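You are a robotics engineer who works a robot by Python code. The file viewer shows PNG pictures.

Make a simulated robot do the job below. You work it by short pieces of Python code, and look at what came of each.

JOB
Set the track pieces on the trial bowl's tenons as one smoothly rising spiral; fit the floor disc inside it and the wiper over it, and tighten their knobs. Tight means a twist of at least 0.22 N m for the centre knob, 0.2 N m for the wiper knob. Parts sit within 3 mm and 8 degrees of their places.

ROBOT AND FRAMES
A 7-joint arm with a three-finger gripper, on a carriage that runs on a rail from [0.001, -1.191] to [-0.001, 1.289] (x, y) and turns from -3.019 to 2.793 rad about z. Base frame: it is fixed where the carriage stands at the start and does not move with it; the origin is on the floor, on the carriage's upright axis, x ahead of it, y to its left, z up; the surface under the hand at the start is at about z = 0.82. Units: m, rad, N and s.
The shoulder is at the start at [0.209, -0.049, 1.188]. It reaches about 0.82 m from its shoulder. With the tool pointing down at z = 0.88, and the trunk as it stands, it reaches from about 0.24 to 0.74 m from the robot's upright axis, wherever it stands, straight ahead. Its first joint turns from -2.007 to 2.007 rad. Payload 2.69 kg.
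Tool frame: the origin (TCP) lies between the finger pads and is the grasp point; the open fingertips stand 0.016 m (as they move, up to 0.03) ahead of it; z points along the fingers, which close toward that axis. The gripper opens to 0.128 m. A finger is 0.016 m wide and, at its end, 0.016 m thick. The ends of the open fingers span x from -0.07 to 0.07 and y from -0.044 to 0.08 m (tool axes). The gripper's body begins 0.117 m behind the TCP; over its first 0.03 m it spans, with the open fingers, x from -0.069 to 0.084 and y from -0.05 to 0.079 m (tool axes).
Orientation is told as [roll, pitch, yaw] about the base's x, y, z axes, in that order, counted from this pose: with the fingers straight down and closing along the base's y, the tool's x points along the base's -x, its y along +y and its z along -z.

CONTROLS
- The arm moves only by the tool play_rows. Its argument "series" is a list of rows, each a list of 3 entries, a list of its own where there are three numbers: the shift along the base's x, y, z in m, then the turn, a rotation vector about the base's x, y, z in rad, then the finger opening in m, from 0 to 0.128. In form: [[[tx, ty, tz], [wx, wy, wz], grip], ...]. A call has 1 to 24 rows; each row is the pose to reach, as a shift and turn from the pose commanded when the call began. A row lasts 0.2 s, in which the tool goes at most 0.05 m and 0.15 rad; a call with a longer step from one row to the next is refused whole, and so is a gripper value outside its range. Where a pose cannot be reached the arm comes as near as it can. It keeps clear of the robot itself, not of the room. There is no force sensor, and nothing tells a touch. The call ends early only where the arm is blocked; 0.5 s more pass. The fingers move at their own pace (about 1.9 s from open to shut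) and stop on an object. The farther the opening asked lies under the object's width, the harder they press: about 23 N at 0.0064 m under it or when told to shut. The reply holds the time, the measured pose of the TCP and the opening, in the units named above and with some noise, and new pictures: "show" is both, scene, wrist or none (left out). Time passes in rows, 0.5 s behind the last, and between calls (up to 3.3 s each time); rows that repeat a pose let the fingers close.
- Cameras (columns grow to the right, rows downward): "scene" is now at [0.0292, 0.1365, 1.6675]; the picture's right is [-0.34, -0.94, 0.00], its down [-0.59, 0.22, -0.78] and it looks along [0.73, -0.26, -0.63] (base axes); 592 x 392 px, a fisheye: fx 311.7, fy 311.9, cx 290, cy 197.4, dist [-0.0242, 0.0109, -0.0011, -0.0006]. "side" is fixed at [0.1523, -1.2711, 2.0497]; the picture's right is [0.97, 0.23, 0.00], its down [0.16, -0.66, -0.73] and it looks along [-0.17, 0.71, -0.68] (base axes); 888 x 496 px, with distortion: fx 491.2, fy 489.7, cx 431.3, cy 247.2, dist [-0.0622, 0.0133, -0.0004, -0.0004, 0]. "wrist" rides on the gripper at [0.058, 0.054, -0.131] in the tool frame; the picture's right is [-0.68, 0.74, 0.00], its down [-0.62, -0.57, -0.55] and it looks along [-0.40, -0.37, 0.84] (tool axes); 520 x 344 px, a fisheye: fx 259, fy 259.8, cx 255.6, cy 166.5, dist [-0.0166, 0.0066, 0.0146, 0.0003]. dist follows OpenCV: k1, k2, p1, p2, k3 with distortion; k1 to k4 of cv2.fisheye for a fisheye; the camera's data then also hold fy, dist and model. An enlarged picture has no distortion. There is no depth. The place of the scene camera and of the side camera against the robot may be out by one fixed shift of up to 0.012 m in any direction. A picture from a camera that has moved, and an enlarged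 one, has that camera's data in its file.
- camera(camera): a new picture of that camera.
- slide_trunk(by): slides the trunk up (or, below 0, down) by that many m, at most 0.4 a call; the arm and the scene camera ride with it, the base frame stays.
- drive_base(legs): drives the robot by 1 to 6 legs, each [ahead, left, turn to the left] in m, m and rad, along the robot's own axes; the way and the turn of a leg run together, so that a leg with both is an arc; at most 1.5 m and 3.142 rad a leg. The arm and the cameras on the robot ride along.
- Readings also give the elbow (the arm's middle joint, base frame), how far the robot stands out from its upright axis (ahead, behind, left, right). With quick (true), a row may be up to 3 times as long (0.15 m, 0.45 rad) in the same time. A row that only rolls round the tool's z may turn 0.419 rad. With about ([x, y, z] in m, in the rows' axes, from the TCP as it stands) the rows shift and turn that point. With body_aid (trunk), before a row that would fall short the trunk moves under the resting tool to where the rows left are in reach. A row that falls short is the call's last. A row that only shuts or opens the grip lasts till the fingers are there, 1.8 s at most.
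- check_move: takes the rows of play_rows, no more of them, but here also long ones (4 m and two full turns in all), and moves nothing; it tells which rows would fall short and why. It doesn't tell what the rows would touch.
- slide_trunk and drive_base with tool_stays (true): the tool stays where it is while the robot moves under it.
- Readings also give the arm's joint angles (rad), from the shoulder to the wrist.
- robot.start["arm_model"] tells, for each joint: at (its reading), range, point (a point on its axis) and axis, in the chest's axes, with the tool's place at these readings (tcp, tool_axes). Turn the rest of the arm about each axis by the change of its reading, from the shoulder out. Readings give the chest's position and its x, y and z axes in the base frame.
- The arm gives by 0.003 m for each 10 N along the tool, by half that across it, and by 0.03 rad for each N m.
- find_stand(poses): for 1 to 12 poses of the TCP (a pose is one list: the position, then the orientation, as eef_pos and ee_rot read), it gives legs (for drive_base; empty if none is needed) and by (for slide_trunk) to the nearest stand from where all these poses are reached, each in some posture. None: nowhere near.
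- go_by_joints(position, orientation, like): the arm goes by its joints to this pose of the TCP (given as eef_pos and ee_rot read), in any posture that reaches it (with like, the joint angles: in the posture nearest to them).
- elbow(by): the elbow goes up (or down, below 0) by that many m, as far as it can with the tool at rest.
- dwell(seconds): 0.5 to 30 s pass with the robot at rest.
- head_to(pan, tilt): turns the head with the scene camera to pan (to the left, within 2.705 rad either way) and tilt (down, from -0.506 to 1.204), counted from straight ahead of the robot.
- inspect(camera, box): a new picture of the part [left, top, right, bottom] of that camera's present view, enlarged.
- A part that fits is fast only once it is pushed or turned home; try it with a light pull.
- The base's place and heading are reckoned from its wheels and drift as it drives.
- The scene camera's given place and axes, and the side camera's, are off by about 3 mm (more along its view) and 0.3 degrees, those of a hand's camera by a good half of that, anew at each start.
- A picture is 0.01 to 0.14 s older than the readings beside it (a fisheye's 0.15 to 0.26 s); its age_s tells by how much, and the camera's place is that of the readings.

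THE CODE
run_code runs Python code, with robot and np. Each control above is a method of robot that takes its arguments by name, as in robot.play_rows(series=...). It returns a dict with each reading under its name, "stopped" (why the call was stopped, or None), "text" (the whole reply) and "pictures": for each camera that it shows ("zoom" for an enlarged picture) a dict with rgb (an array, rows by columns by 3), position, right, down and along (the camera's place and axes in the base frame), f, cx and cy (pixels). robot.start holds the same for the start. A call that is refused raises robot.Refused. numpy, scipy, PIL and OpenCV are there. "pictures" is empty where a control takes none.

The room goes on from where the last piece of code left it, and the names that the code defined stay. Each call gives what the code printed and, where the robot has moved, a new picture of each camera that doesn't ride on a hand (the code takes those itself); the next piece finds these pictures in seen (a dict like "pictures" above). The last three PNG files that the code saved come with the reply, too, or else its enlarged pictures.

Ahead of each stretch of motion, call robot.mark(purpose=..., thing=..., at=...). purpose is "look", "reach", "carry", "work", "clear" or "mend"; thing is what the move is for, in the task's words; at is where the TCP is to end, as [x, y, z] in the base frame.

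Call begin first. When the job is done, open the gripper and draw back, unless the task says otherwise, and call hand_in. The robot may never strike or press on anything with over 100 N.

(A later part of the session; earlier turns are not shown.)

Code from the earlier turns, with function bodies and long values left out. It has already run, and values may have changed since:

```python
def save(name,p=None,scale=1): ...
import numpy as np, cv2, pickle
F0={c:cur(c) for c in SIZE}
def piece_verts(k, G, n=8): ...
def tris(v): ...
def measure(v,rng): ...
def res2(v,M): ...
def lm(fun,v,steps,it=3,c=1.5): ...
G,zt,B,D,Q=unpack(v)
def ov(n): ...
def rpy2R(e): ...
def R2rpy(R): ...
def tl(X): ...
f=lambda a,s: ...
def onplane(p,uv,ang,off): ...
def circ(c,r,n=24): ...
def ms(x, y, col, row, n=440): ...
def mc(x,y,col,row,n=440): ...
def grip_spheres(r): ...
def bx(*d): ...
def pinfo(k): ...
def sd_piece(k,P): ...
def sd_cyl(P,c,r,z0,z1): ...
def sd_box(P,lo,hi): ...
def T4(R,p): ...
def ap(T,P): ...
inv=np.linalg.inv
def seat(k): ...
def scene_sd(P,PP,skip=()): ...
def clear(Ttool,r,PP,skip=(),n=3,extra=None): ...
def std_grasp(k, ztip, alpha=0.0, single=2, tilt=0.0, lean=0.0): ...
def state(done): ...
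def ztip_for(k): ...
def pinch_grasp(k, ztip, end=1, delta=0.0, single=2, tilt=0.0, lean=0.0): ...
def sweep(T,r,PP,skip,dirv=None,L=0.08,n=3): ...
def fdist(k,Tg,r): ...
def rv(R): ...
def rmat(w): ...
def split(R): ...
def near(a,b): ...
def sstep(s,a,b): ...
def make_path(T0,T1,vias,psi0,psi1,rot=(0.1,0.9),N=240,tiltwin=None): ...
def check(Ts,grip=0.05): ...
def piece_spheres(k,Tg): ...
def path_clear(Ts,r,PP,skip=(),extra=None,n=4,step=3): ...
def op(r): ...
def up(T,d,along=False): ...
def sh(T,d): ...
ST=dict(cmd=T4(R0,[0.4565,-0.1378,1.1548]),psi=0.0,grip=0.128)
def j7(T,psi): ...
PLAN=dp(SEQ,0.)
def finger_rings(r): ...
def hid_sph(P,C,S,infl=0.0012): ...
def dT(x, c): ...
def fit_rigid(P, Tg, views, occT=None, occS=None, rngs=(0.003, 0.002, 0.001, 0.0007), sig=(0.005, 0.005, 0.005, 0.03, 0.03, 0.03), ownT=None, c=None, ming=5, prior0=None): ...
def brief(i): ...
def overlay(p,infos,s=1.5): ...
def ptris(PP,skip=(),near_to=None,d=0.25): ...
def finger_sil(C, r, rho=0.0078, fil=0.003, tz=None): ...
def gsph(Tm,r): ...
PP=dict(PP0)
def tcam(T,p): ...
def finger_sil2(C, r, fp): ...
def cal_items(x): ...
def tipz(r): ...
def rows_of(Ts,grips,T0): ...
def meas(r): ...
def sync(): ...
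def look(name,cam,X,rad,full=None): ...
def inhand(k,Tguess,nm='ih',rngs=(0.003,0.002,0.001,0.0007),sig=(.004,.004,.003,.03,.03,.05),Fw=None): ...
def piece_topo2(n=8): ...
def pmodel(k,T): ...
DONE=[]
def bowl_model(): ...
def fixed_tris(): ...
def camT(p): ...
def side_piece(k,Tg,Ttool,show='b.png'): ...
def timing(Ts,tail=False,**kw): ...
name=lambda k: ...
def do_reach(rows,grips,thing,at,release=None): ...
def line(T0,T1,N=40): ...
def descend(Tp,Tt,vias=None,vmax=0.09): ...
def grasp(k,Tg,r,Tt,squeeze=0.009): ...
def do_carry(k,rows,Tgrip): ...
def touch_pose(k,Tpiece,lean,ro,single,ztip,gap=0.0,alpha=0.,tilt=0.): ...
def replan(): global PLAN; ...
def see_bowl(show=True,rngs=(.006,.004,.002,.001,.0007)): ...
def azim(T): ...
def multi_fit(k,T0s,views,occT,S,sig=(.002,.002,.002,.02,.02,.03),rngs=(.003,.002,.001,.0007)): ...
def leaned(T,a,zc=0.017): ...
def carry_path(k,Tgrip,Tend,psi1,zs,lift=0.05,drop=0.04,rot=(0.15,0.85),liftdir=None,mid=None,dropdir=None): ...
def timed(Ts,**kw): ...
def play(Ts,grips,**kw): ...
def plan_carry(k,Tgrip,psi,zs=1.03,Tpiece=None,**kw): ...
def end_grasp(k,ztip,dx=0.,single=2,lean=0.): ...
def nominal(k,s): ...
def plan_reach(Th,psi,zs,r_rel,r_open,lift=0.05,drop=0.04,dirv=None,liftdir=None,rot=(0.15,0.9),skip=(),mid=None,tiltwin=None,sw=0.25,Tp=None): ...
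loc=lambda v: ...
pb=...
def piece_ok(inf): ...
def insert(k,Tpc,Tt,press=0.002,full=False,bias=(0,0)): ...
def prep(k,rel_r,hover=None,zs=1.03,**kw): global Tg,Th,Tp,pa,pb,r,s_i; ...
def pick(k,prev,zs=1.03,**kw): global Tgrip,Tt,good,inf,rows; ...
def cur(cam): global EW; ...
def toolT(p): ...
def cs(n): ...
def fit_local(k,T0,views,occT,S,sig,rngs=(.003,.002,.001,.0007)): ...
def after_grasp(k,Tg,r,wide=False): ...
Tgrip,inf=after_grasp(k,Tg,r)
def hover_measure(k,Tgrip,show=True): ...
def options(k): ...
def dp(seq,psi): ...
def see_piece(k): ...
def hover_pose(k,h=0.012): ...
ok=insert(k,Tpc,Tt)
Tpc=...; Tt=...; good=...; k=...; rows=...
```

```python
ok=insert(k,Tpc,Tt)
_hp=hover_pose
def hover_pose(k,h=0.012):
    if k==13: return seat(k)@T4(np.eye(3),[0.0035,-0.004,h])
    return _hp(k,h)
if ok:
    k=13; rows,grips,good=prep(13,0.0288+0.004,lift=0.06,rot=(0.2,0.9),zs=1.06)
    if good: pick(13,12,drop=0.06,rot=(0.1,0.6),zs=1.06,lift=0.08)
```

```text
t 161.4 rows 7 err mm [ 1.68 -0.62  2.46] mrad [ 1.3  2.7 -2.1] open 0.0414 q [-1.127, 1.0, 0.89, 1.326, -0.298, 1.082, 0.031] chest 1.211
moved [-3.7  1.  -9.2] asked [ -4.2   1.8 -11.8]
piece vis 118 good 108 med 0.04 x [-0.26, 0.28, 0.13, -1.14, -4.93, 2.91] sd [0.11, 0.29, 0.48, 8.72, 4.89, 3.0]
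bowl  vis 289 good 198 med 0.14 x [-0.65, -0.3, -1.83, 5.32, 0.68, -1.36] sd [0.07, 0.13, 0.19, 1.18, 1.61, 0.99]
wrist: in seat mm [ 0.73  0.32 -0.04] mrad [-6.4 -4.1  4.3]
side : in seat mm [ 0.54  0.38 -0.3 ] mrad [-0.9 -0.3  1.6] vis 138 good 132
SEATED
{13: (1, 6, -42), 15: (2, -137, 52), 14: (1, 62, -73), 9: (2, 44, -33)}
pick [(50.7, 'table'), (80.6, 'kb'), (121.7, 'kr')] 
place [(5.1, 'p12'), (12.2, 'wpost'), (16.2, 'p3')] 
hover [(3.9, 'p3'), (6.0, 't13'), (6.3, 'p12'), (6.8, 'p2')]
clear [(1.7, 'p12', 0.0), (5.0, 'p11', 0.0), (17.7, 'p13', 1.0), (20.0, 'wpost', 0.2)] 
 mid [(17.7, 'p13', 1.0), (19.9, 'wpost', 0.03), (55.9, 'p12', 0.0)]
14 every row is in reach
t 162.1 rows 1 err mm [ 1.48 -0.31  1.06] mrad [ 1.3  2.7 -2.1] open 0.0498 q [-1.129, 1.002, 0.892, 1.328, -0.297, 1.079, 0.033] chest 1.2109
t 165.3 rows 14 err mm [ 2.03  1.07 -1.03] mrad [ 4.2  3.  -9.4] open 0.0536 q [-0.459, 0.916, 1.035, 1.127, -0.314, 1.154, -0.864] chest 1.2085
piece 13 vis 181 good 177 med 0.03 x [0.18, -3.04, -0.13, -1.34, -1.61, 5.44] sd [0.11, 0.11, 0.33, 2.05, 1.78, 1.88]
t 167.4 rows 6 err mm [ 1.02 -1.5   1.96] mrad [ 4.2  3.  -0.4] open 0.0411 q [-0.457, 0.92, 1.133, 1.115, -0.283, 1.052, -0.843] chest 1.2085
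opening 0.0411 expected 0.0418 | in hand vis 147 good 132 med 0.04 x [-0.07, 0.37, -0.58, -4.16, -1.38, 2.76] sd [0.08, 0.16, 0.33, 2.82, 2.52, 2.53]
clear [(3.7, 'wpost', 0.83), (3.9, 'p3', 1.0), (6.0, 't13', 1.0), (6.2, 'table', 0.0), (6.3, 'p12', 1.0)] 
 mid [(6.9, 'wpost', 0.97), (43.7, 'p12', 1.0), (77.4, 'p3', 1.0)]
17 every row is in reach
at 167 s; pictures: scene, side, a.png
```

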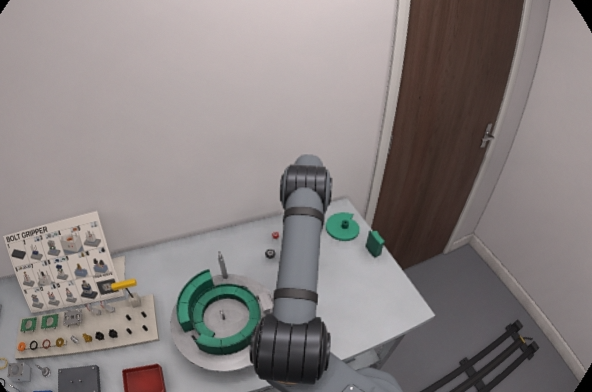

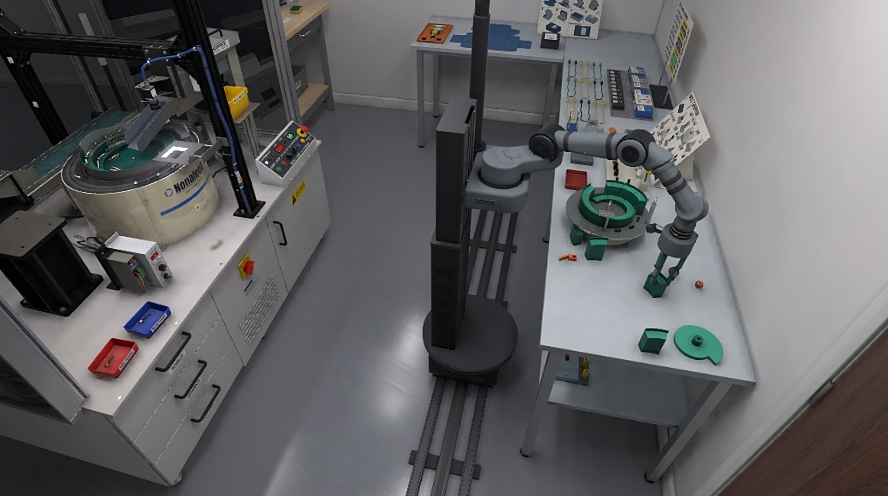

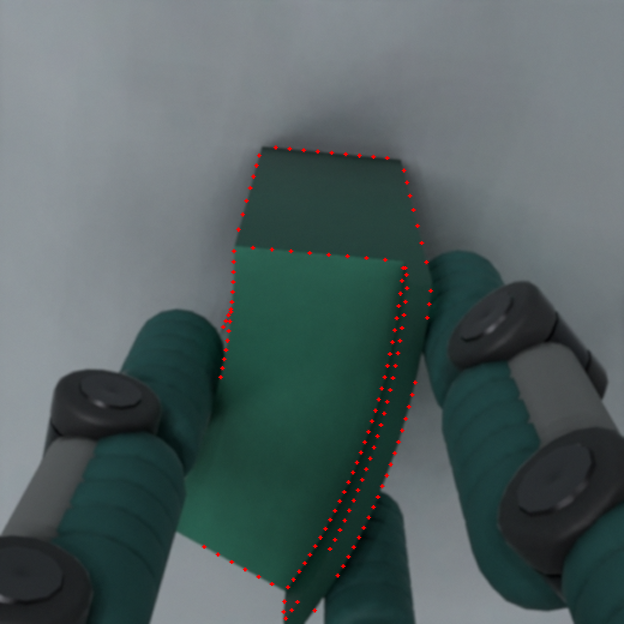

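```python
S_=seat(13); loc=lambda v:(S_@T4(np.eye(3),v)@Tgrip)
Tend=loc([0.0043,-0.004,0.012]); T0=ST['cmd']; p0=T0[:3,3]
Ts,_=make_path(T0,Tend,[p0+[0,0,0.05],p0+[-0.01,0.01,0.16],loc([-0.005,-0.11,0.16])[:3,3],loc([-0.018,-0.03,0.15])[:3,3],loc([-0.008,-0.012,0.095])[:3,3],loc([0.004,-0.005,0.06])[:3,3],loc([0.0043,-0.004,0.035])[:3,3]],ST['psi'],pb,rot=(0.08,0.55))
ex=piece_spheres(13,Tgrip); V=piece_verts(13,G,8).reshape(-1,6,3); Wl=np.vstack([V[:,1]*(1-u)+V[:,2]*u for u in np.linspace(0,1,7)]); ex=np.vstack([ex,np.c_[ap(inv(Tgrip),Wl),np.zeros(len(Wl)),np.full(len(Wl),5)]])
c=path_clear(Ts[3:],0.0286,PP,(13,),ex,n=5,step=1); cm=path_clear(Ts[40:-45],0.0286,PP,(13,),ex,n=4,step=1); print(c,cm)
rows,u=timing(Ts,tail=True,v_end=0.05,zone=0.03,v_start=0.1,vmax=0.23,acc=0.35); t=check(rows); print(len(rows),t)
if c[0][0]>4 and cm[0][0]>10 and len(rows)<=24 and t.startswith('every'): Tpc,Tt,inf,infB=do_carry(k,rows,Tgrip)
```

```text
[(4.5, 'p3', 0.96), (6.0, 't13', 1.0), (6.1, 'table', 0.0), (6.2, 'wpost', 1.0), (6.6, 'p12', 1.0)] [(24.0, 'wpost', 1.0), (40.5, 'p12', 1.0), (73.2, 'p3', 1.0), (73.2, 'p4', 1.0)]
20 every row is in reach
t 171.8 rows 20 err mm [ 2.06 -0.7   1.72] mrad [-1.6 -1.8 -1. ] open 0.0411 q [-1.056, 1.075, 0.829, 1.353, -0.3, 1.126, 0.408] chest 1.2085
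piece vis 127 good 118 med 0.04 x [-0.01, -0.0, 0.01, -1.07, -1.58, -1.24] sd [0.08, 0.22, 0.39, 7.4, 3.17, 2.78]
bowl  vis 320 good 229 med 0.15 x [-1.27, 0.76, -1.34, 4.47, 2.52, -0.08] sd [0.07, 0.12, 0.19, 1.34, 1.24, 0.93]
wrist: in seat mm [ 5.76 -4.43 13.38] mrad [-4.8 -5.2 -1.2]
side : in seat mm [ 5.95 -4.38 13.4 ] mrad [-0.8 -1.  -1.5] vis 131 good 107
at 172 s; pictures: scene, side, a.png
```

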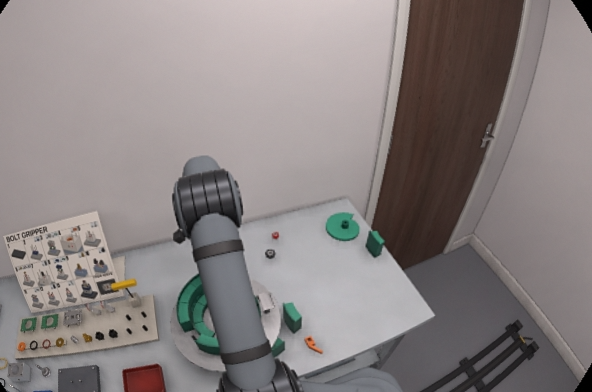

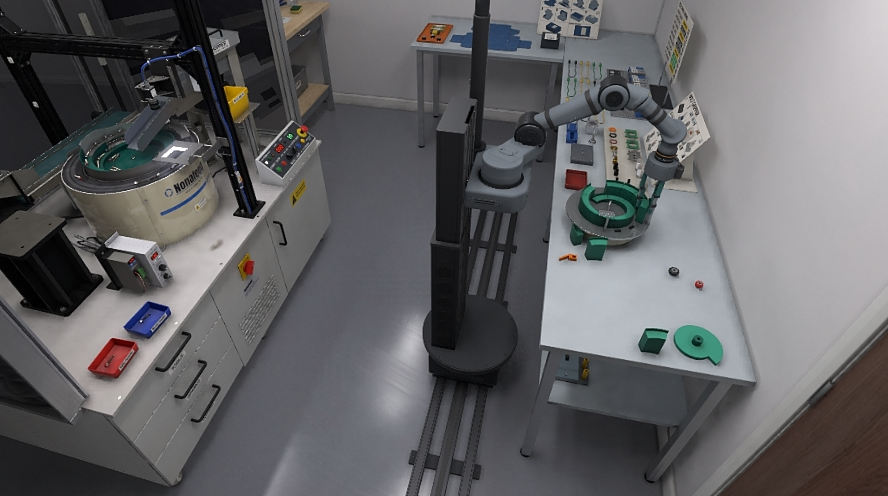

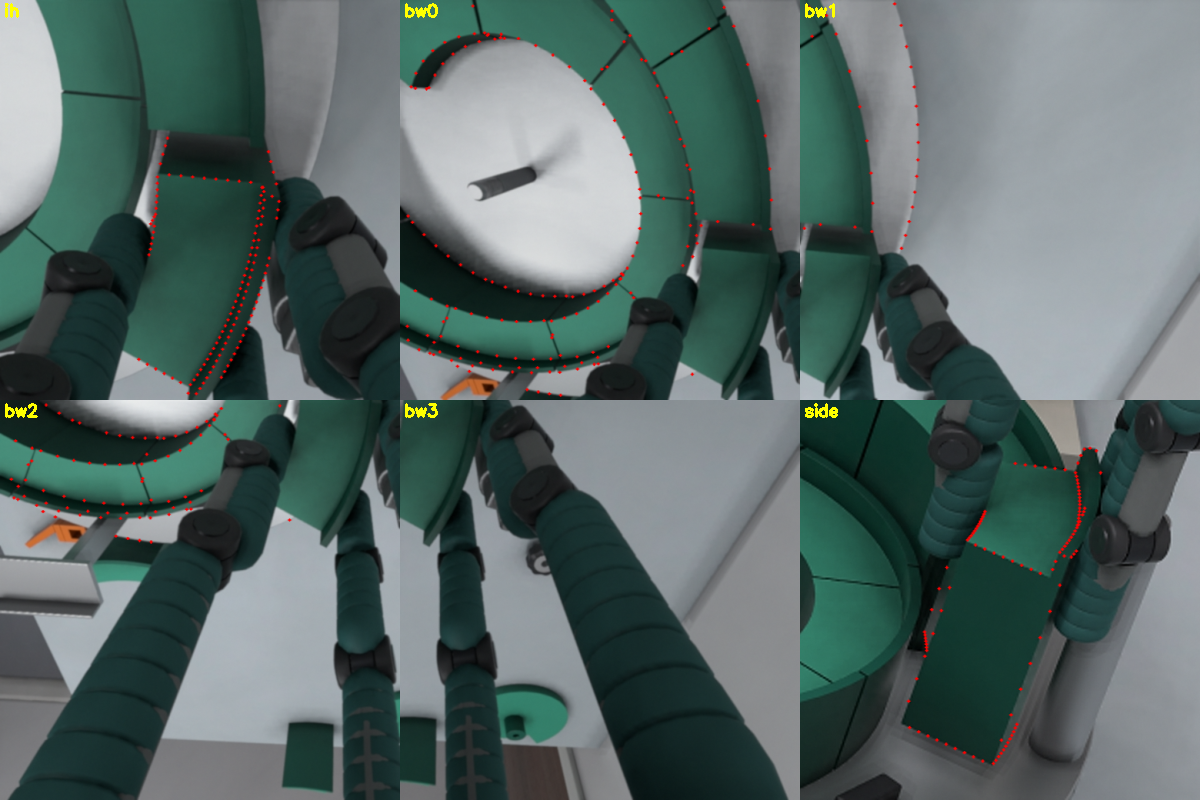

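```python
ok=insert(k,Tpc,Tt,bias=(0,0.0002))
if ok:
    for delta in (0.006,0.009,0.012):
      for zt_ in (0.055,0.06):
        for s_ in (0,1,2):
            Tg,r=pinch_grasp(15,zt_,1,delta,s_); print(delta,zt_,s_,sweep(PP[15]@Tg,r+0.0035,PP,(15,),L=0.15,n=2),sweep(seat(15)@Tg,r+0.003,PP,(15,('t',15)),n=2),fdist(15,Tg,r))
```

```text
t 173.6 rows 8 err mm [ 1.07 -0.78  1.1 ] mrad [ 3.  -2.1 -0.4] open 0.0411 q [-1.101, 1.117, 0.853, 1.354, -0.29, 1.093, 0.421] chest 1.2051
moved [ -4.4   5.5 -14.6] asked [ -4.5   6.  -15.4]
piece vis 117 good 107 med 0.04 x [-0.42, 0.41, 0.1, -2.88, 0.05, 0.68] sd [0.1, 0.27, 0.46, 8.62, 5.13, 2.98]
bowl  vis 315 good 226 med 0.13 x [0.26, 0.6, -1.6, -0.52, 1.95, 0.08] sd [0.06, 0.12, 0.18, 1.39, 1.15, 0.93]
wrist: in seat mm [-0.52 -0.21 -0.3 ] mrad [-1.9 -1.7  0.6]
side : in seat mm [-0.36 -0.18 -0.37] mrad [ 0.7 -4.8  0.9] vis 123 good 101
SEATED
0.006 0.055 0 [(2.6, 'plate'), (7.2, 'chute')] [(14.2, 'p4'), (17.0, 'p5')] [7.8 0.  0.  9.9]
0.006 0.055 1 [(2.6, 'plate'), (7.2, 'chute')] [(14.2, 'p4'), (17.0, 'p5')] [0.  7.8 0.  9.9]
0.006 0.055 2 [(2.6, 'plate'), (7.2, 'chute')] [(14.2, 'p4'), (17.0, 'p5')] [0.  0.  7.8 9.9]
0.006 0.06 0 [(2.6, 'plate'), (7.2, 'chute')] [(19.2, 'p4'), (21.3, 'p5')] [ 7.8  0.   0.  12.1]
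0.006 0.06 1 [(2.6, 'plate'), (7.2, 'chute')] [(19.2, 'p4'), (21.3, 'p5')] [ 0.   7.8  0.  12.1]
0.006 0.06 2 [(2.6, 'plate'), (7.2, 'chute')] [(19.2, 'p4'), (21.3, 'p5')] [ 0.   0.   7.8 12.1]
0.009 0.055 0 [(4.4, 'plate'), (8.8, 'chute')] [(14.4, 'p4'), (18.4, 'p5')] [10.9  0.   0.   9.9]
0.009 0.055 1 [(4.4, 'plate'), (8.8, 'chute')] [(14.4, 'p4'), (18.4, 'p5')] [ 0.  10.9  0.   9.9]
0.009 0.055 2 [(4.4, 'plate'), (8.8, 'chute')] [(14.4, 'p4'), (18.4, 'p5')] [ 0.   0.  10.9  9.9]
0.009 0.06 0 [(4.4, 'plate'), (8.8, 'chute')] [(19.4, 'p4'), (22.5, 'p5')] [10.9  0.   0.  12.2]
0.009 0.06 1 [(4.4, 'plate'), (8.8, 'chute')] [(19.4, 'p4'), (22.5, 'p5')] [ 0.  10.9  0.  12.2]
0.009 0.06 2 [(4.4, 'plate'), (8.8, 'chute')] [(19.4, 'p4'), (22.5, 'p5')] [ 0.   0.  10.9 12.2]
0.012 0.055 0 [(6.3, 'plate'), (10.1, 'chute')] [(14.6, 'p4'), (20.0, 'p5')] [14.  0.  0. 10.]
0.012 0.055 1 [(6.3, 'plate'), (10.1, 'chute')] [(14.6, 'p4'), (20.0, 'p5')] [ 0. 14.  0. 10.]
0.012 0.055 2 [(6.3, 'plate'), (10.1, 'chute')] [(14.6, 'p4'), (20.0, 'p5')] [ 0.  0. 14. 10.]
0.012 0.06 0 [(6.3, 'plate'), (10.1, 'chute')] [(19.5, 'p4'), (23.8, 'p5')] [14.   0.   0.  12.4]
0.012 0.06 1 [(6.3, 'plate'), (10.1, 'chute')] [(19.5, 'p4'), (23.8, 'p5')] [ 0.  14.   0.  12.4]
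0.012 0.06 2 [(6.3, 'plate'), (10.1, 'chute')] [(19.5, 'p4'), (23.8, 'p5')] [ 0.   0.  14.  12.4]
at 174 s; pictures: scene, side, a.png
```

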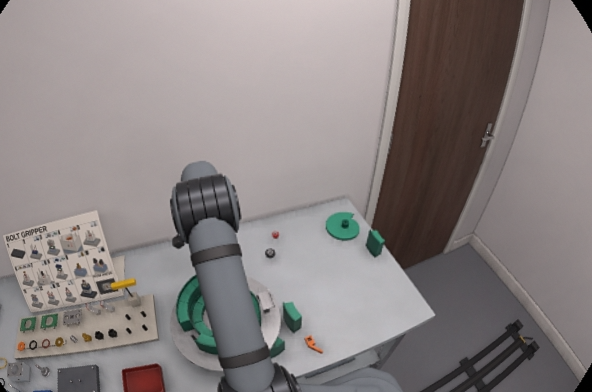

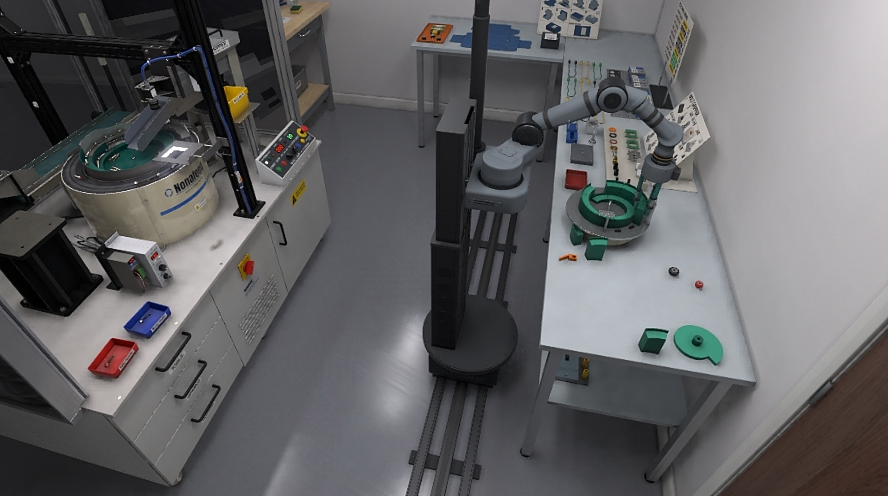

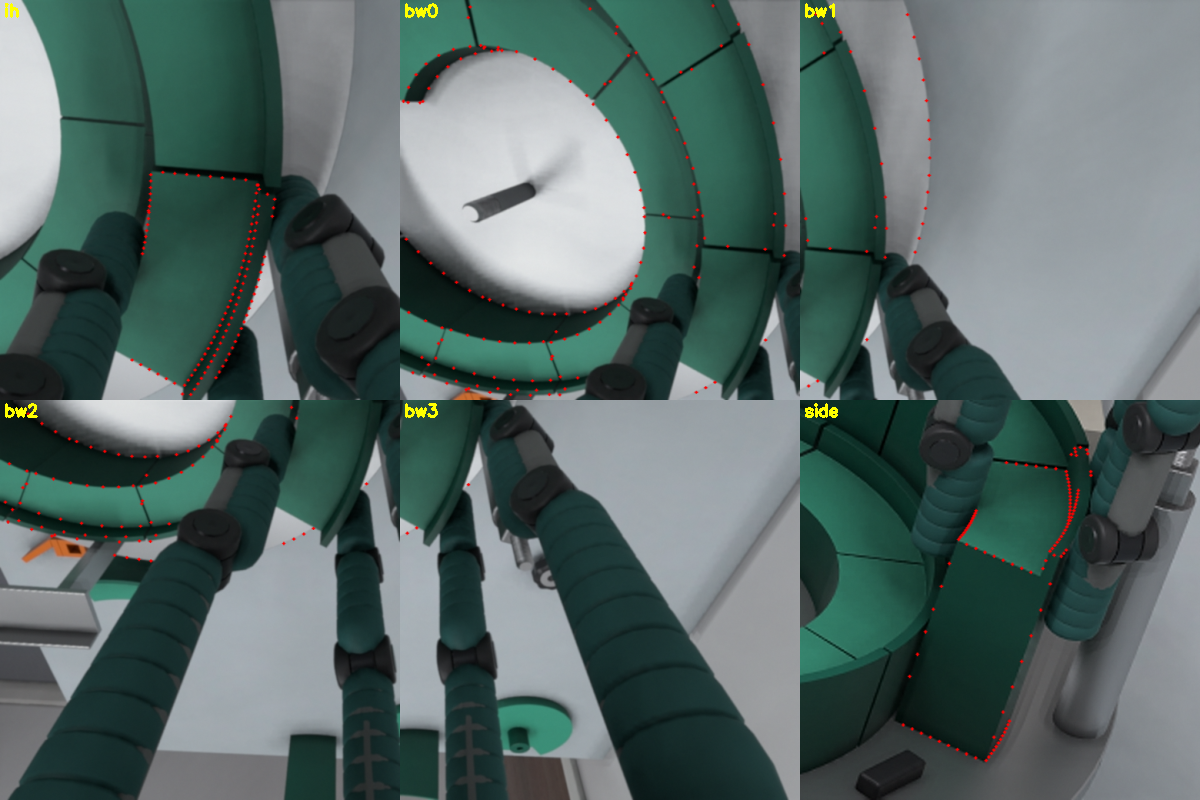

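```python
_nom3=nominal
def nominal(k,s):
    if k==15: return pinch_grasp(15,0.055,1,0.008,s)
    return _nom3(k,s)
k=15; replan(); s_i,pa,pb=PLAN[k]; Tg,r=nominal(k,s_i); Tp=PP[k]@Tg; Th=sh(up(Tp,0.042),[0,-0.004,0])
rows,grips,good=plan_reach(Th,pa,1.05,0.0289+0.004,r+0.0035,Tp=Tp,lift=0.07,rot=(0.25,0.85),dirv=np.array([0.05,-0.25,1.]),sw=0.35)
if good:
    do_reach(rows,grips,name(k),Tp[:3,3],release=name(13)); Tt,inf=see_piece(k)
    look('s','side',PP[k][:3,3]+[0,0.01,0.09],0.07,F0['side']); save('s')
```

```text
{15: (2, -137, 52), 14: (1, 62, -73), 9: (2, 44, -33)}
clear [(2.7, 'p13', 0.0), (4.9, 'p12', 0.01), (11.5, 'p15', 1.0), (12.1, 'chute', 1.0)] 
 mid [(11.5, 'p15', 1.0), (12.1, 'chute', 1.0), (19.3, 'wpost', 0.0)]
20 every row is in reach
t 174.2 rows 1 err mm [ 1.58  0.72 -0.1 ] mrad [6.3 3.  1.6] open 0.0497 q [-1.098, 1.112, 0.859, 1.351, -0.29, 1.094, 0.421] chest 1.2055
t 178.6 rows 20 err mm [ 0.63 -1.12 -2.33] mrad [ 4.1 -6.   1.6] open 0.0435 q [-1.342, 1.873, 0.696, 1.909, -0.15, 0.621, 1.691] chest 1.2088
piece 15 vis 187 good 166 med 0.04 x [0.05, 1.08, 1.21, -1.73, 0.09, -2.9] sd [0.12, 0.06, 0.34, 1.84, 1.89, 2.04]
at 179 s; pictures: scene, side, a.png, s.png
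```

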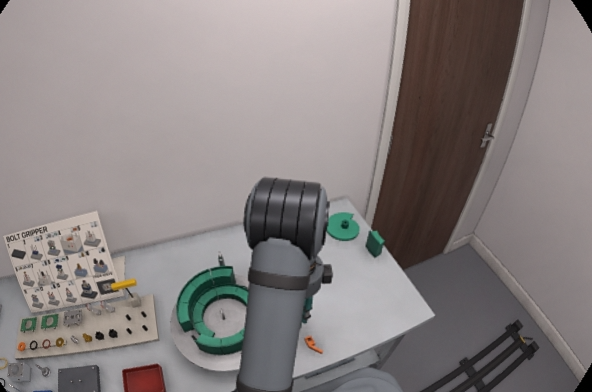

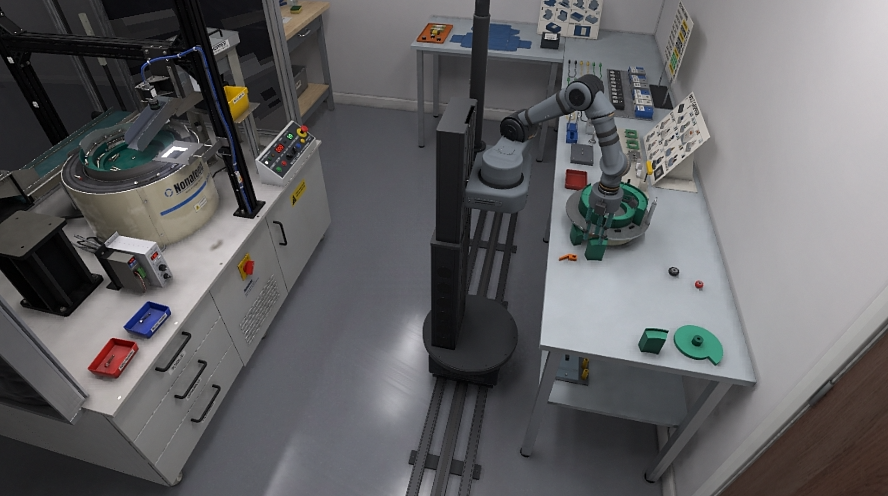

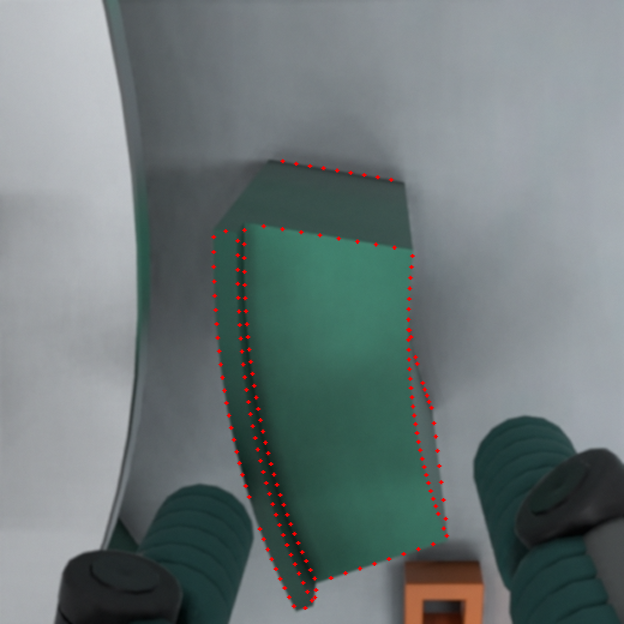

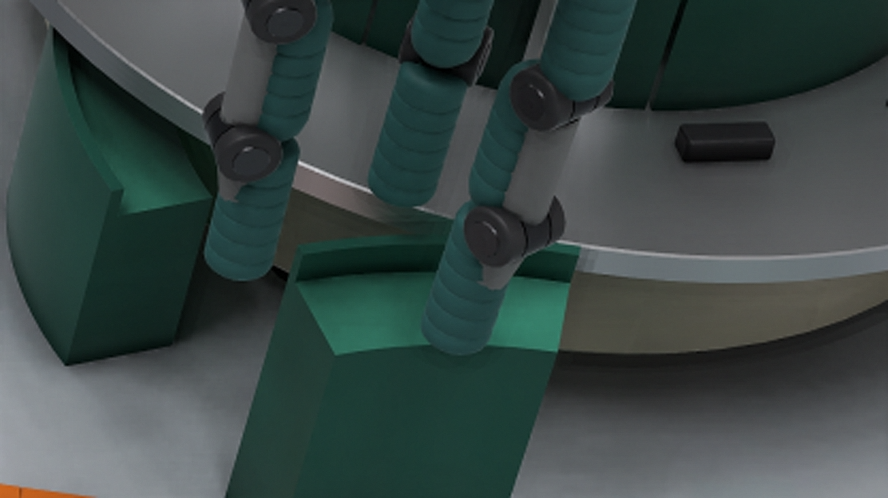

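```python
def grasp(k,Tg,r,Tt,squeeze=0.009,f1=0.92,f2=0.6):
    Tp=PP[k]@Tg; d=-Tp[:3,2]; h=(Tt[:3,3]-Tp[:3,3])@d
    Ts,rows=descend(Tp,Tt,[Tp[:3,3]+d*h*f1,Tp[:3,3]+d*h*f2,Tp[:3,3]+d*h*f2*0.5],vmax=0.07)
    print('descent',path_clear(Ts,ST['grip']/2+0.008,PP,n=3,step=2))
    robot.mark(purpose='reach',thing=name(k),at=Tp[:3,3].tolist())
    rr=play(rows+[rows[-1]],[ST['grip']]*len(rows)+[op(r)-squeeze])
    return after_grasp(k,Tg,r)
if piece_ok(inf):
    Tgrip,inf=grasp(k,Tg,r,Tt)
    S_=seat(15); loc=lambda v:(S_@T4(np.eye(3),v)@Tgrip)
    Tend=loc([0.006,0.006,0.012]); T0=ST['cmd']; p0=T0[:3,3]
    ex=piece_spheres(15,Tgrip); V=piece_verts(15,G,8).reshape(-1,6,3); Wl=np.vstack([V[:,1]*(1-u)+V[:,2]*u for u in np.linspace(0,1,9)]+[V[:,0]*(1-u)+V[:,5]*u for u in np.linspace(0,1,9)]); ex=np.vstack([ex,np.c_[ap(inv(Tgrip),Wl),np.zeros(len(Wl)),np.full(len(Wl),5)]])
    Ts,_=make_path(T0,Tend,[p0+[0,-0.002,0.02],p0+[0.01,-0.03,0.06],p0+[0.05,-0.05,0.10],loc([0.075,0.015,0.045])[:3,3],loc([0.03,0.018,0.03])[:3,3],loc([0.012,0.009,0.018])[:3,3]],ST['psi'],pb,rot=(0.15,0.75))
    c=path_clear(Ts[3:],0.0263,PP,(15,),ex,n=5,step=1); cm=path_clear(Ts[40:-45],0.0263,PP,(15,),ex,n=4,step=1); print(c,cm)
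    rows,u=timed(Ts,tail=True,v_end=0.05,zone=0.01,v_start=0.1,vmax=0.23); t=check(rows); print(len(rows),t,max(np.linalg.norm(rv(b[:3,:3]@a[:3,:3].T)) for a,b in zip(rows[:-1],rows[1:])))
```

```text
descent [(3.1, 'p15', 0.98), (3.8, 'plate', 0.64), (8.2, 'chute', 0.64)]
t 181.0 rows 6 err mm [0.04 0.91 1.37] mrad [ 5.6 -4.7  1.6] open 0.0361 q [-1.356, 1.876, 0.806, 1.908, -0.112, 0.496, 1.731] chest 1.2088
opening 0.0361 expected 0.0367 | in hand vis 155 good 127 med 0.05 x [0.09, -0.13, -0.45, 0.48, 0.79, -9.34] sd [0.07, 0.13, 0.34, 2.48, 4.11, 2.63]
[(3.2, 'table', 0.0), (6.3, 't15', 1.0), (6.4, 'p4', 1.0), (7.0, 'p5', 1.0), (7.8, 'plate', 0.0)] [(19.3, 'plate', 0.32), (29.7, 'chute', 0.0), (44.2, 'table', 0.0), (44.3, 'wip', 0.0)]
24 every row is in reach 0.19284570847466068
at 181 s; pictures: scene, side, a.png
```

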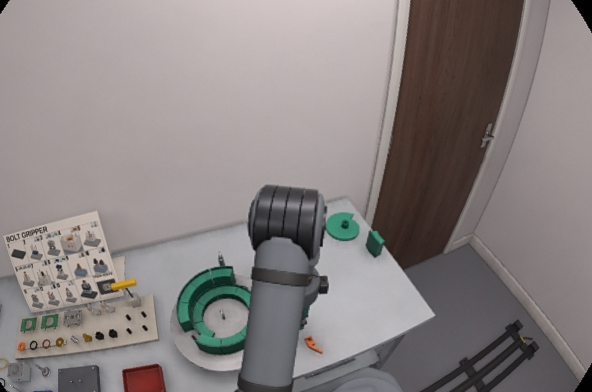

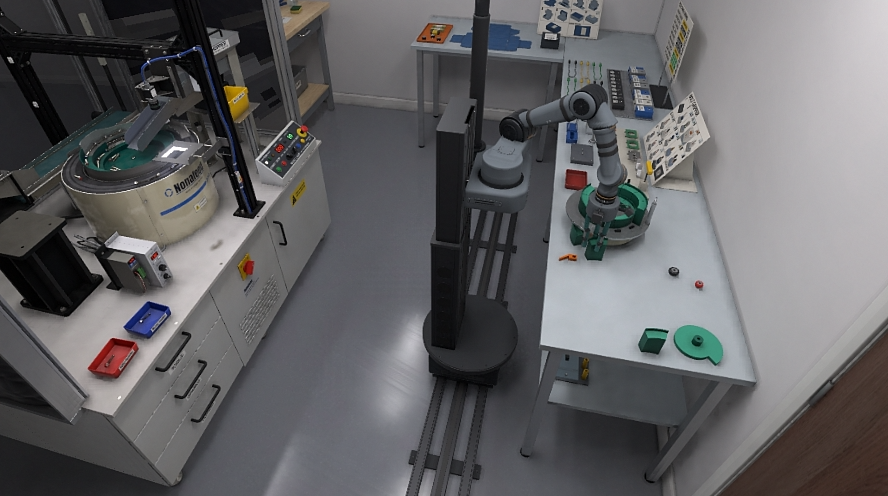

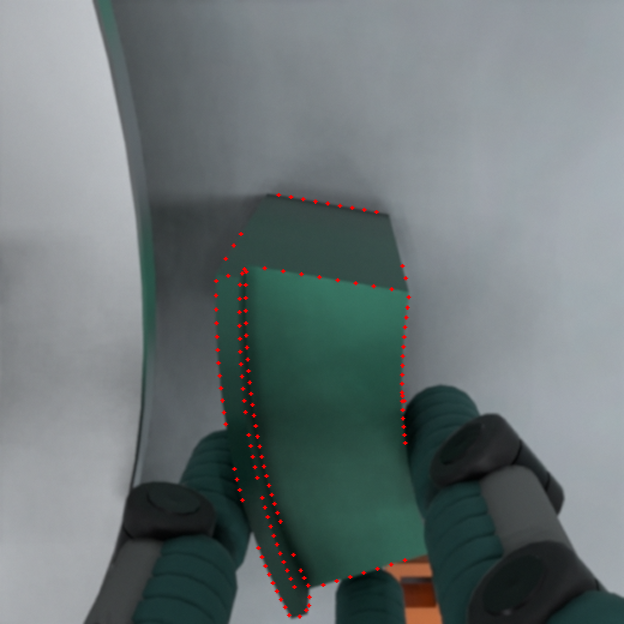

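```python
Tpc,Tt,inf,infB=do_carry(k,rows,Tgrip)
```

```text
t 186.2 rows 24 err mm [-2.14  0.41  1.2 ] mrad [ 0.9  3.  -1.6] open 0.0361 q [-1.028, 1.234, 0.634, 1.705, -0.253, 0.944, -1.367] chest 1.2004
piece vis 144 good 107 med 0.05 x [-0.03, 0.03, -0.11, 2.32, 1.19, 1.01] sd [0.07, 0.19, 0.39, 7.37, 4.82, 2.79]
bowl  vis 374 good 273 med 0.12 x [1.22, -0.17, -2.07, 2.31, -8.52, -2.46] sd [0.19, 0.1, 0.27, 1.52, 1.62, 1.37]
wrist: in seat mm [ 5.38  5.2  13.92] mrad [-6.5  1.2  3.5]
side : in seat mm [ 5.19  4.52 12.87] mrad [-2.7  3.8  1.7] vis 142 good 140
at 186 s; pictures: scene, side, a.png
```

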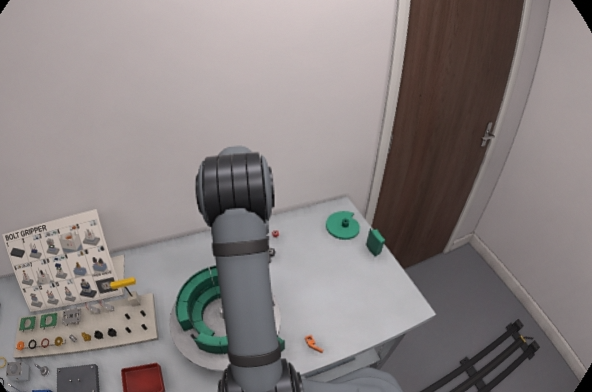

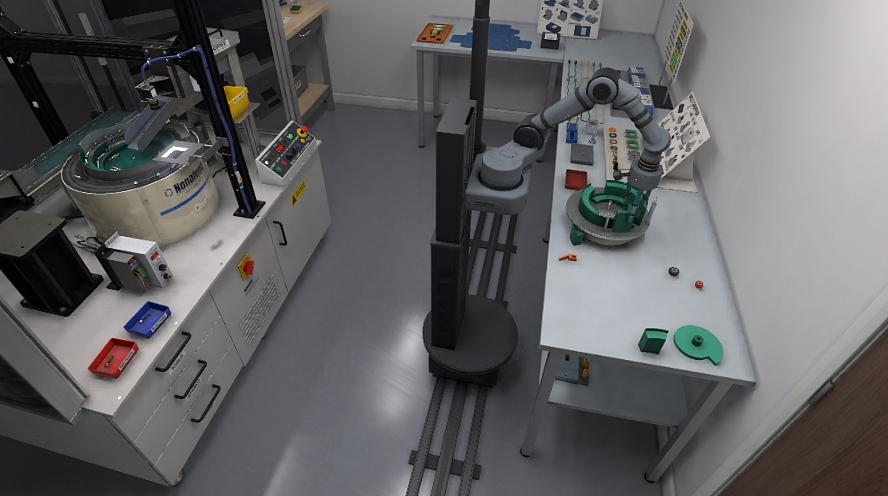

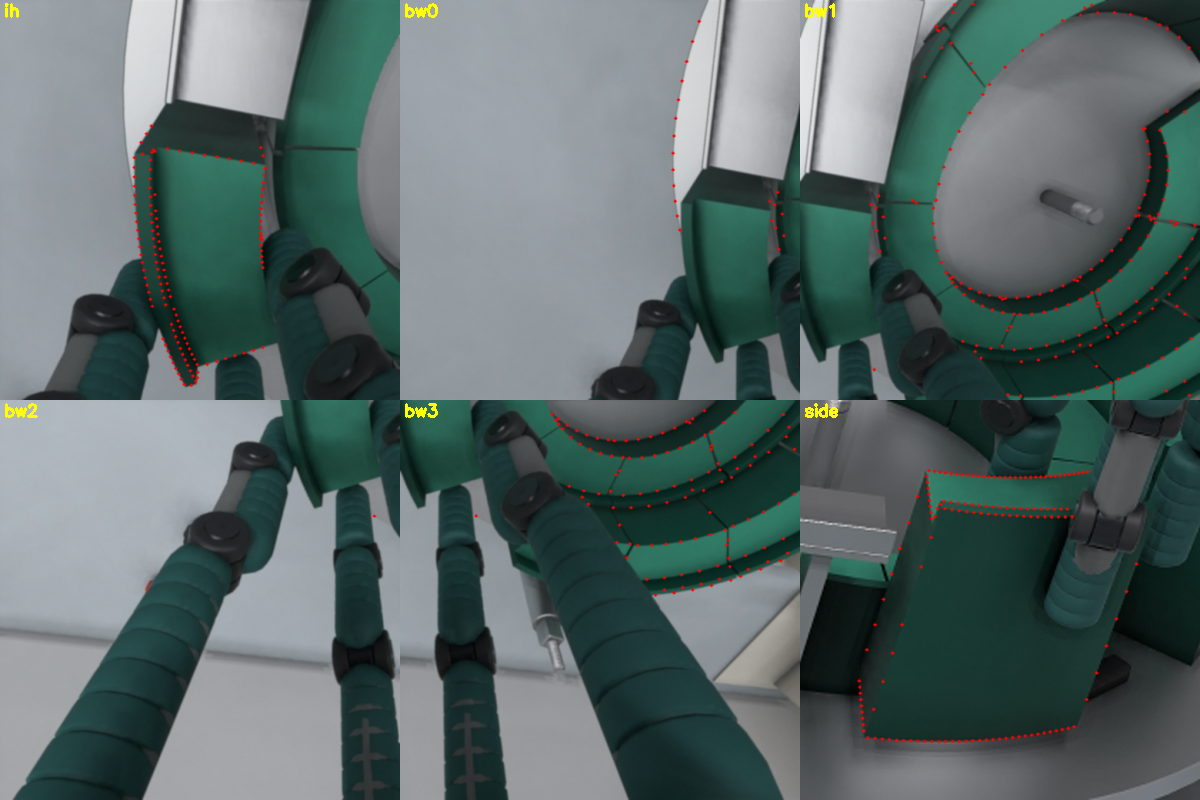

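```python
ok=insert(k,Tpc,Tt,bias=(0,-0.0001))
if ok:
    k=14; rows,grips,good=prep(14,0.0263+0.004,lift=0.04,rot=(0.15,0.9),zs=1.02)
```

```text
t 188.0 rows 8 err mm [ 1.22 -0.15  3.08] mrad [ 0.5 -7.3 -3.5] open 0.0361 q [-1.051, 1.25, 0.656, 1.731, -0.237, 0.885, -1.34] chest 1.2006
moved [ -3.6   3.6 -12.2] asked [ -6.1   3.7 -15.2]
piece vis 122 good 95 med 0.06 x [-0.06, 0.42, 0.04, -7.18, 8.48, 0.42] sd [0.1, 0.29, 0.48, 9.04, 7.11, 2.97]
bowl  vis 343 good 262 med 0.12 x [-0.69, -0.11, -2.51, 1.01, -0.42, 0.01] sd [0.17, 0.09, 0.25, 1.42, 1.57, 1.27]
wrist: in seat mm [-0.57  0.52  0.55] mrad [-7.9  7.6  0.4]
side : in seat mm [-0.49  0.58 -0.73] mrad [-3.1  3.1 -0.6] vis 128 good 123
SEATED
{14: (1, 62, -73), 9: (2, 44, -33)}
pick [(55.0, 'table'), (57.2, 'disc'), (95.6, 'hub')] 
place [(5.2, 'p13'), (5.9, 'p15'), (17.4, 'p4')] 
hover [(4.1, 'p15'), (4.5, 'p13'), (6.0, 't14'), (12.0, 'plate')]
clear [(2.7, 'p15', 0.02), (17.7, 'p14', 1.0), (21.8, 'p4', 0.0), (24.1, 'p5', 0.0)] 
 mid [(17.7, 'p14', 1.0), (27.9, 'p15', 0.0), (40.1, 'chute', 0.0)]
15 every row is in reach
at 188 s; pictures: scene, side, a.png
```

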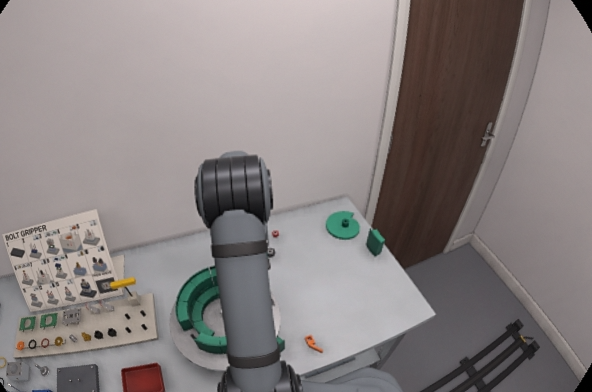

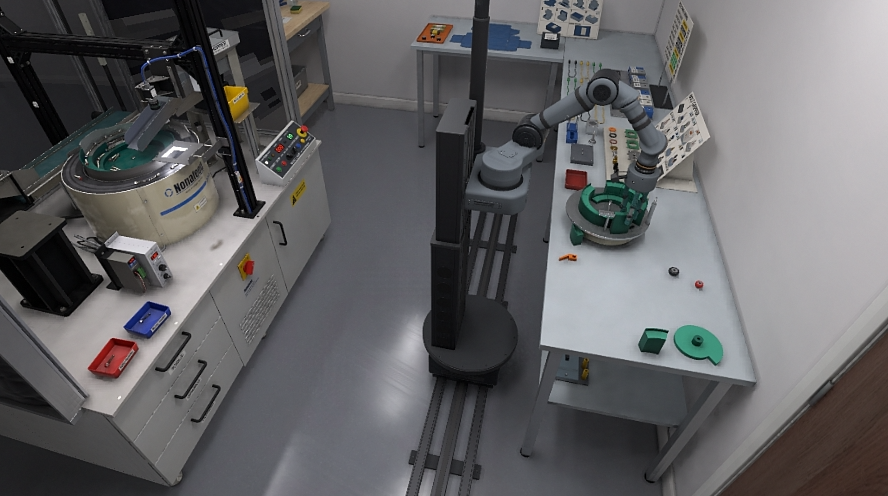

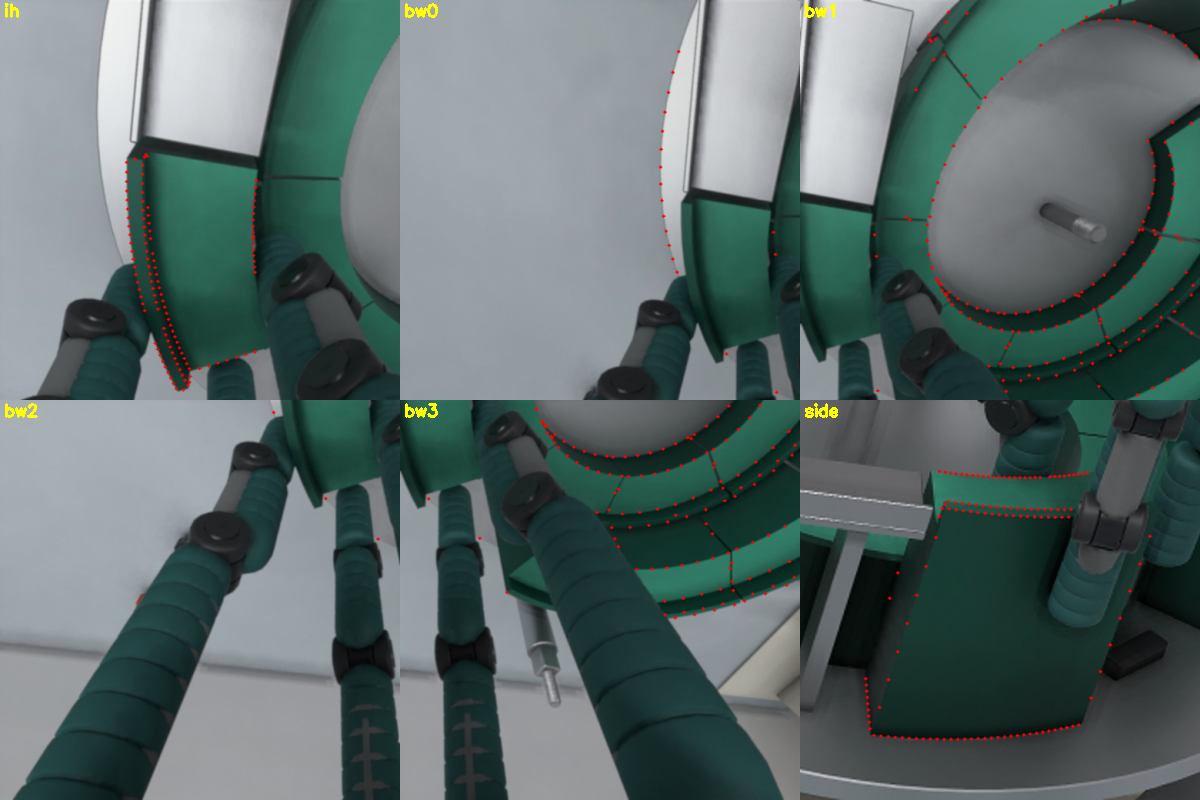

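```python
def wall_spheres(k,Tgrip):
    V=piece_verts(k,G,8).reshape(-1,6,3); Wl=np.vstack([V[:,1]*(1-u)+V[:,2]*u for u in np.linspace(0,1,9)]+[V[:,0]*(1-u)+V[:,5]*u for u in np.linspace(0,1,9)])
    return np.vstack([piece_spheres(k,Tgrip),np.c_[ap(inv(Tgrip),Wl),np.zeros(len(Wl)),np.full(len(Wl),5)]])
if good:
    do_reach(rows,grips,name(k),Tp[:3,3],release=name(15)); Tt,inf=see_piece(k)
    if piece_ok(inf):
        Tgrip,inf=grasp(k,Tg,r,Tt,f1=0.8,f2=0.5)
        S_=seat(k); loc=lambda v:(S_@T4(np.eye(3),v)@Tgrip); Tend=loc([0.015,0,0.013]); T0=ST['cmd']; p0=T0[:3,3]
        Ts,_=make_path(T0,Tend,[p0+[0,0,0.04],p0+[0,0.05,0.12],loc([0.14,-0.09,0.05])[:3,3],loc([0.075,-0.003,0.035])[:3,3],loc([0.04,0,0.02])[:3,3]],ST['psi'],pb,rot=(0.06,0.75))
        ex=wall_spheres(k,Tgrip); c=path_clear(Ts[3:],0.0288,PP,(k,),ex,n=5,step=1); cm=path_clear(Ts[30:-30],0.0288,PP,(k,),ex,n=4,step=1); print(c,cm)
        rows,u=timed(Ts,tail=True,v_end=0.05,zone=0.015,v_start=0.1,vmax=0.24); t=check(rows); print(len(rows),t)
```

```text
t 188.7 rows 1 err mm [1.33 0.35 0.08] mrad [ 0.5 -7.3 -3.5] open 0.0447 q [-1.054, 1.253, 0.66, 1.733, -0.236, 0.876, -1.339] chest 1.2004
t 192.2 rows 15 err mm [ 1.35 -1.03 -1.  ] mrad [ 1.5 -5.1 -7.4] open 0.0533 q [0.267, 0.475, 1.23, 0.644, -0.435, 1.503, -2.26] chest 1.201
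piece 14 vis 187 good 167 med 0.04 x [-0.45, 2.14, 0.5, -1.66, 1.54, 5.75] sd [0.13, 0.06, 0.33, 1.64, 1.98, 1.94]
descent [(4.0, 'p14', 0.44), (55.0, 'table', 1.0), (57.2, 'disc', 1.0)]
t 194.1 rows 6 err mm [-0.14  2.    0.99] mrad [-4.7 -1.8 -0.4] open 0.0412 q [0.239, 0.504, 1.312, 0.654, -0.396, 1.388, -2.225] chest 1.201
opening 0.0412 expected 0.0418 | in hand vis 143 good 92 med 0.04 x [-0.14, 0.43, -0.52, 0.49, -4.17, 1.85] sd [0.08, 0.16, 0.37, 2.56, 2.65, 2.95]
[(4.4, 'p15', 1.0), (4.7, 'p13', 1.0), (6.1, 'table', 0.0), (7.0, 't14', 1.0), (13.0, 'plate', 1.0)] [(36.6, 'plate', 1.0), (38.0, 'p15', 1.0), (53.0, 'p13', 1.0), (58.7, 't14', 1.0)]
24 every row is in reach
at 194 s; pictures: scene, side, a.png
```

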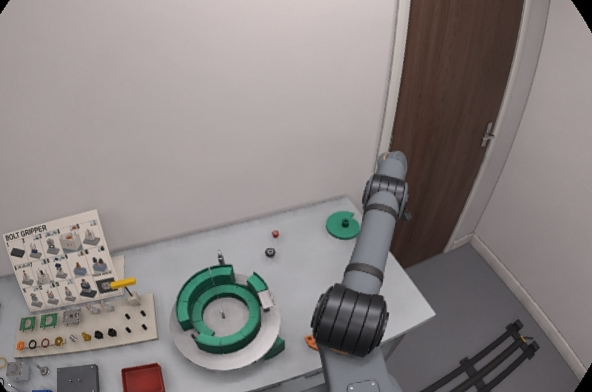

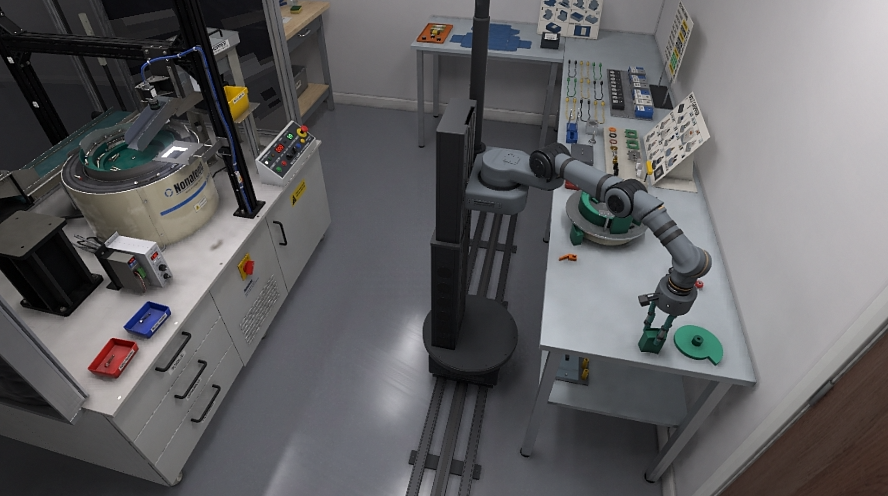

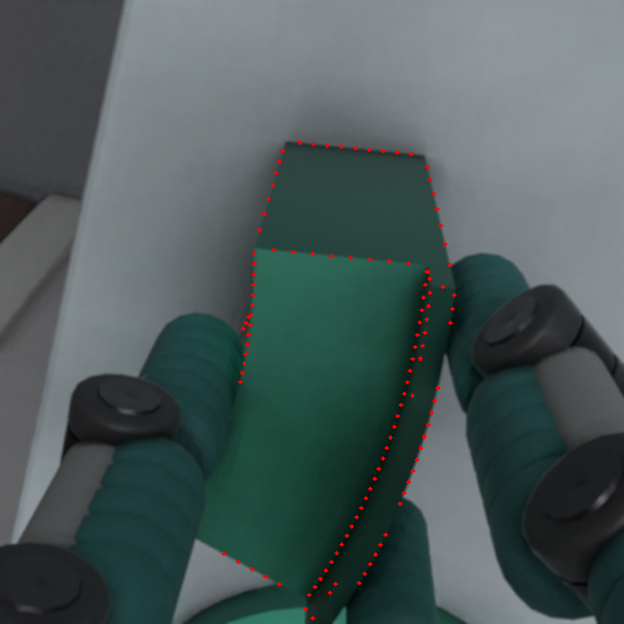

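```python
Tpc,Tt,inf,infB=do_carry(k,rows,Tgrip)
```

```text
t 199.4 rows 24 err mm [ 3.43  1.2  -0.4 ] mrad [ 0.8  2.5 -1.8] open 0.0412 q [-1.354, 1.531, 0.946, 1.082, -0.37, 1.321, 0.717] chest 1.207
piece vis 136 good 132 med 0.04 x [0.05, 0.06, 0.06, -0.49, 0.51, 4.8] sd [0.08, 0.17, 0.35, 3.44, 2.67, 2.45]
bowl  vis 338 good 229 med 0.12 x [-0.97, -1.28, 0.53, 4.43, -3.53, -7.11] sd [0.1, 0.1, 0.18, 1.53, 1.03, 1.05]
wrist: in seat mm [14.78  1.79 12.53] mrad [-6.1 -0.1 11.9]
side : in seat mm [15.13  2.09 12.04] mrad [-5.2  0.8  4.4] vis 108 good 103
at 199 s; pictures: scene, side, a.png
```

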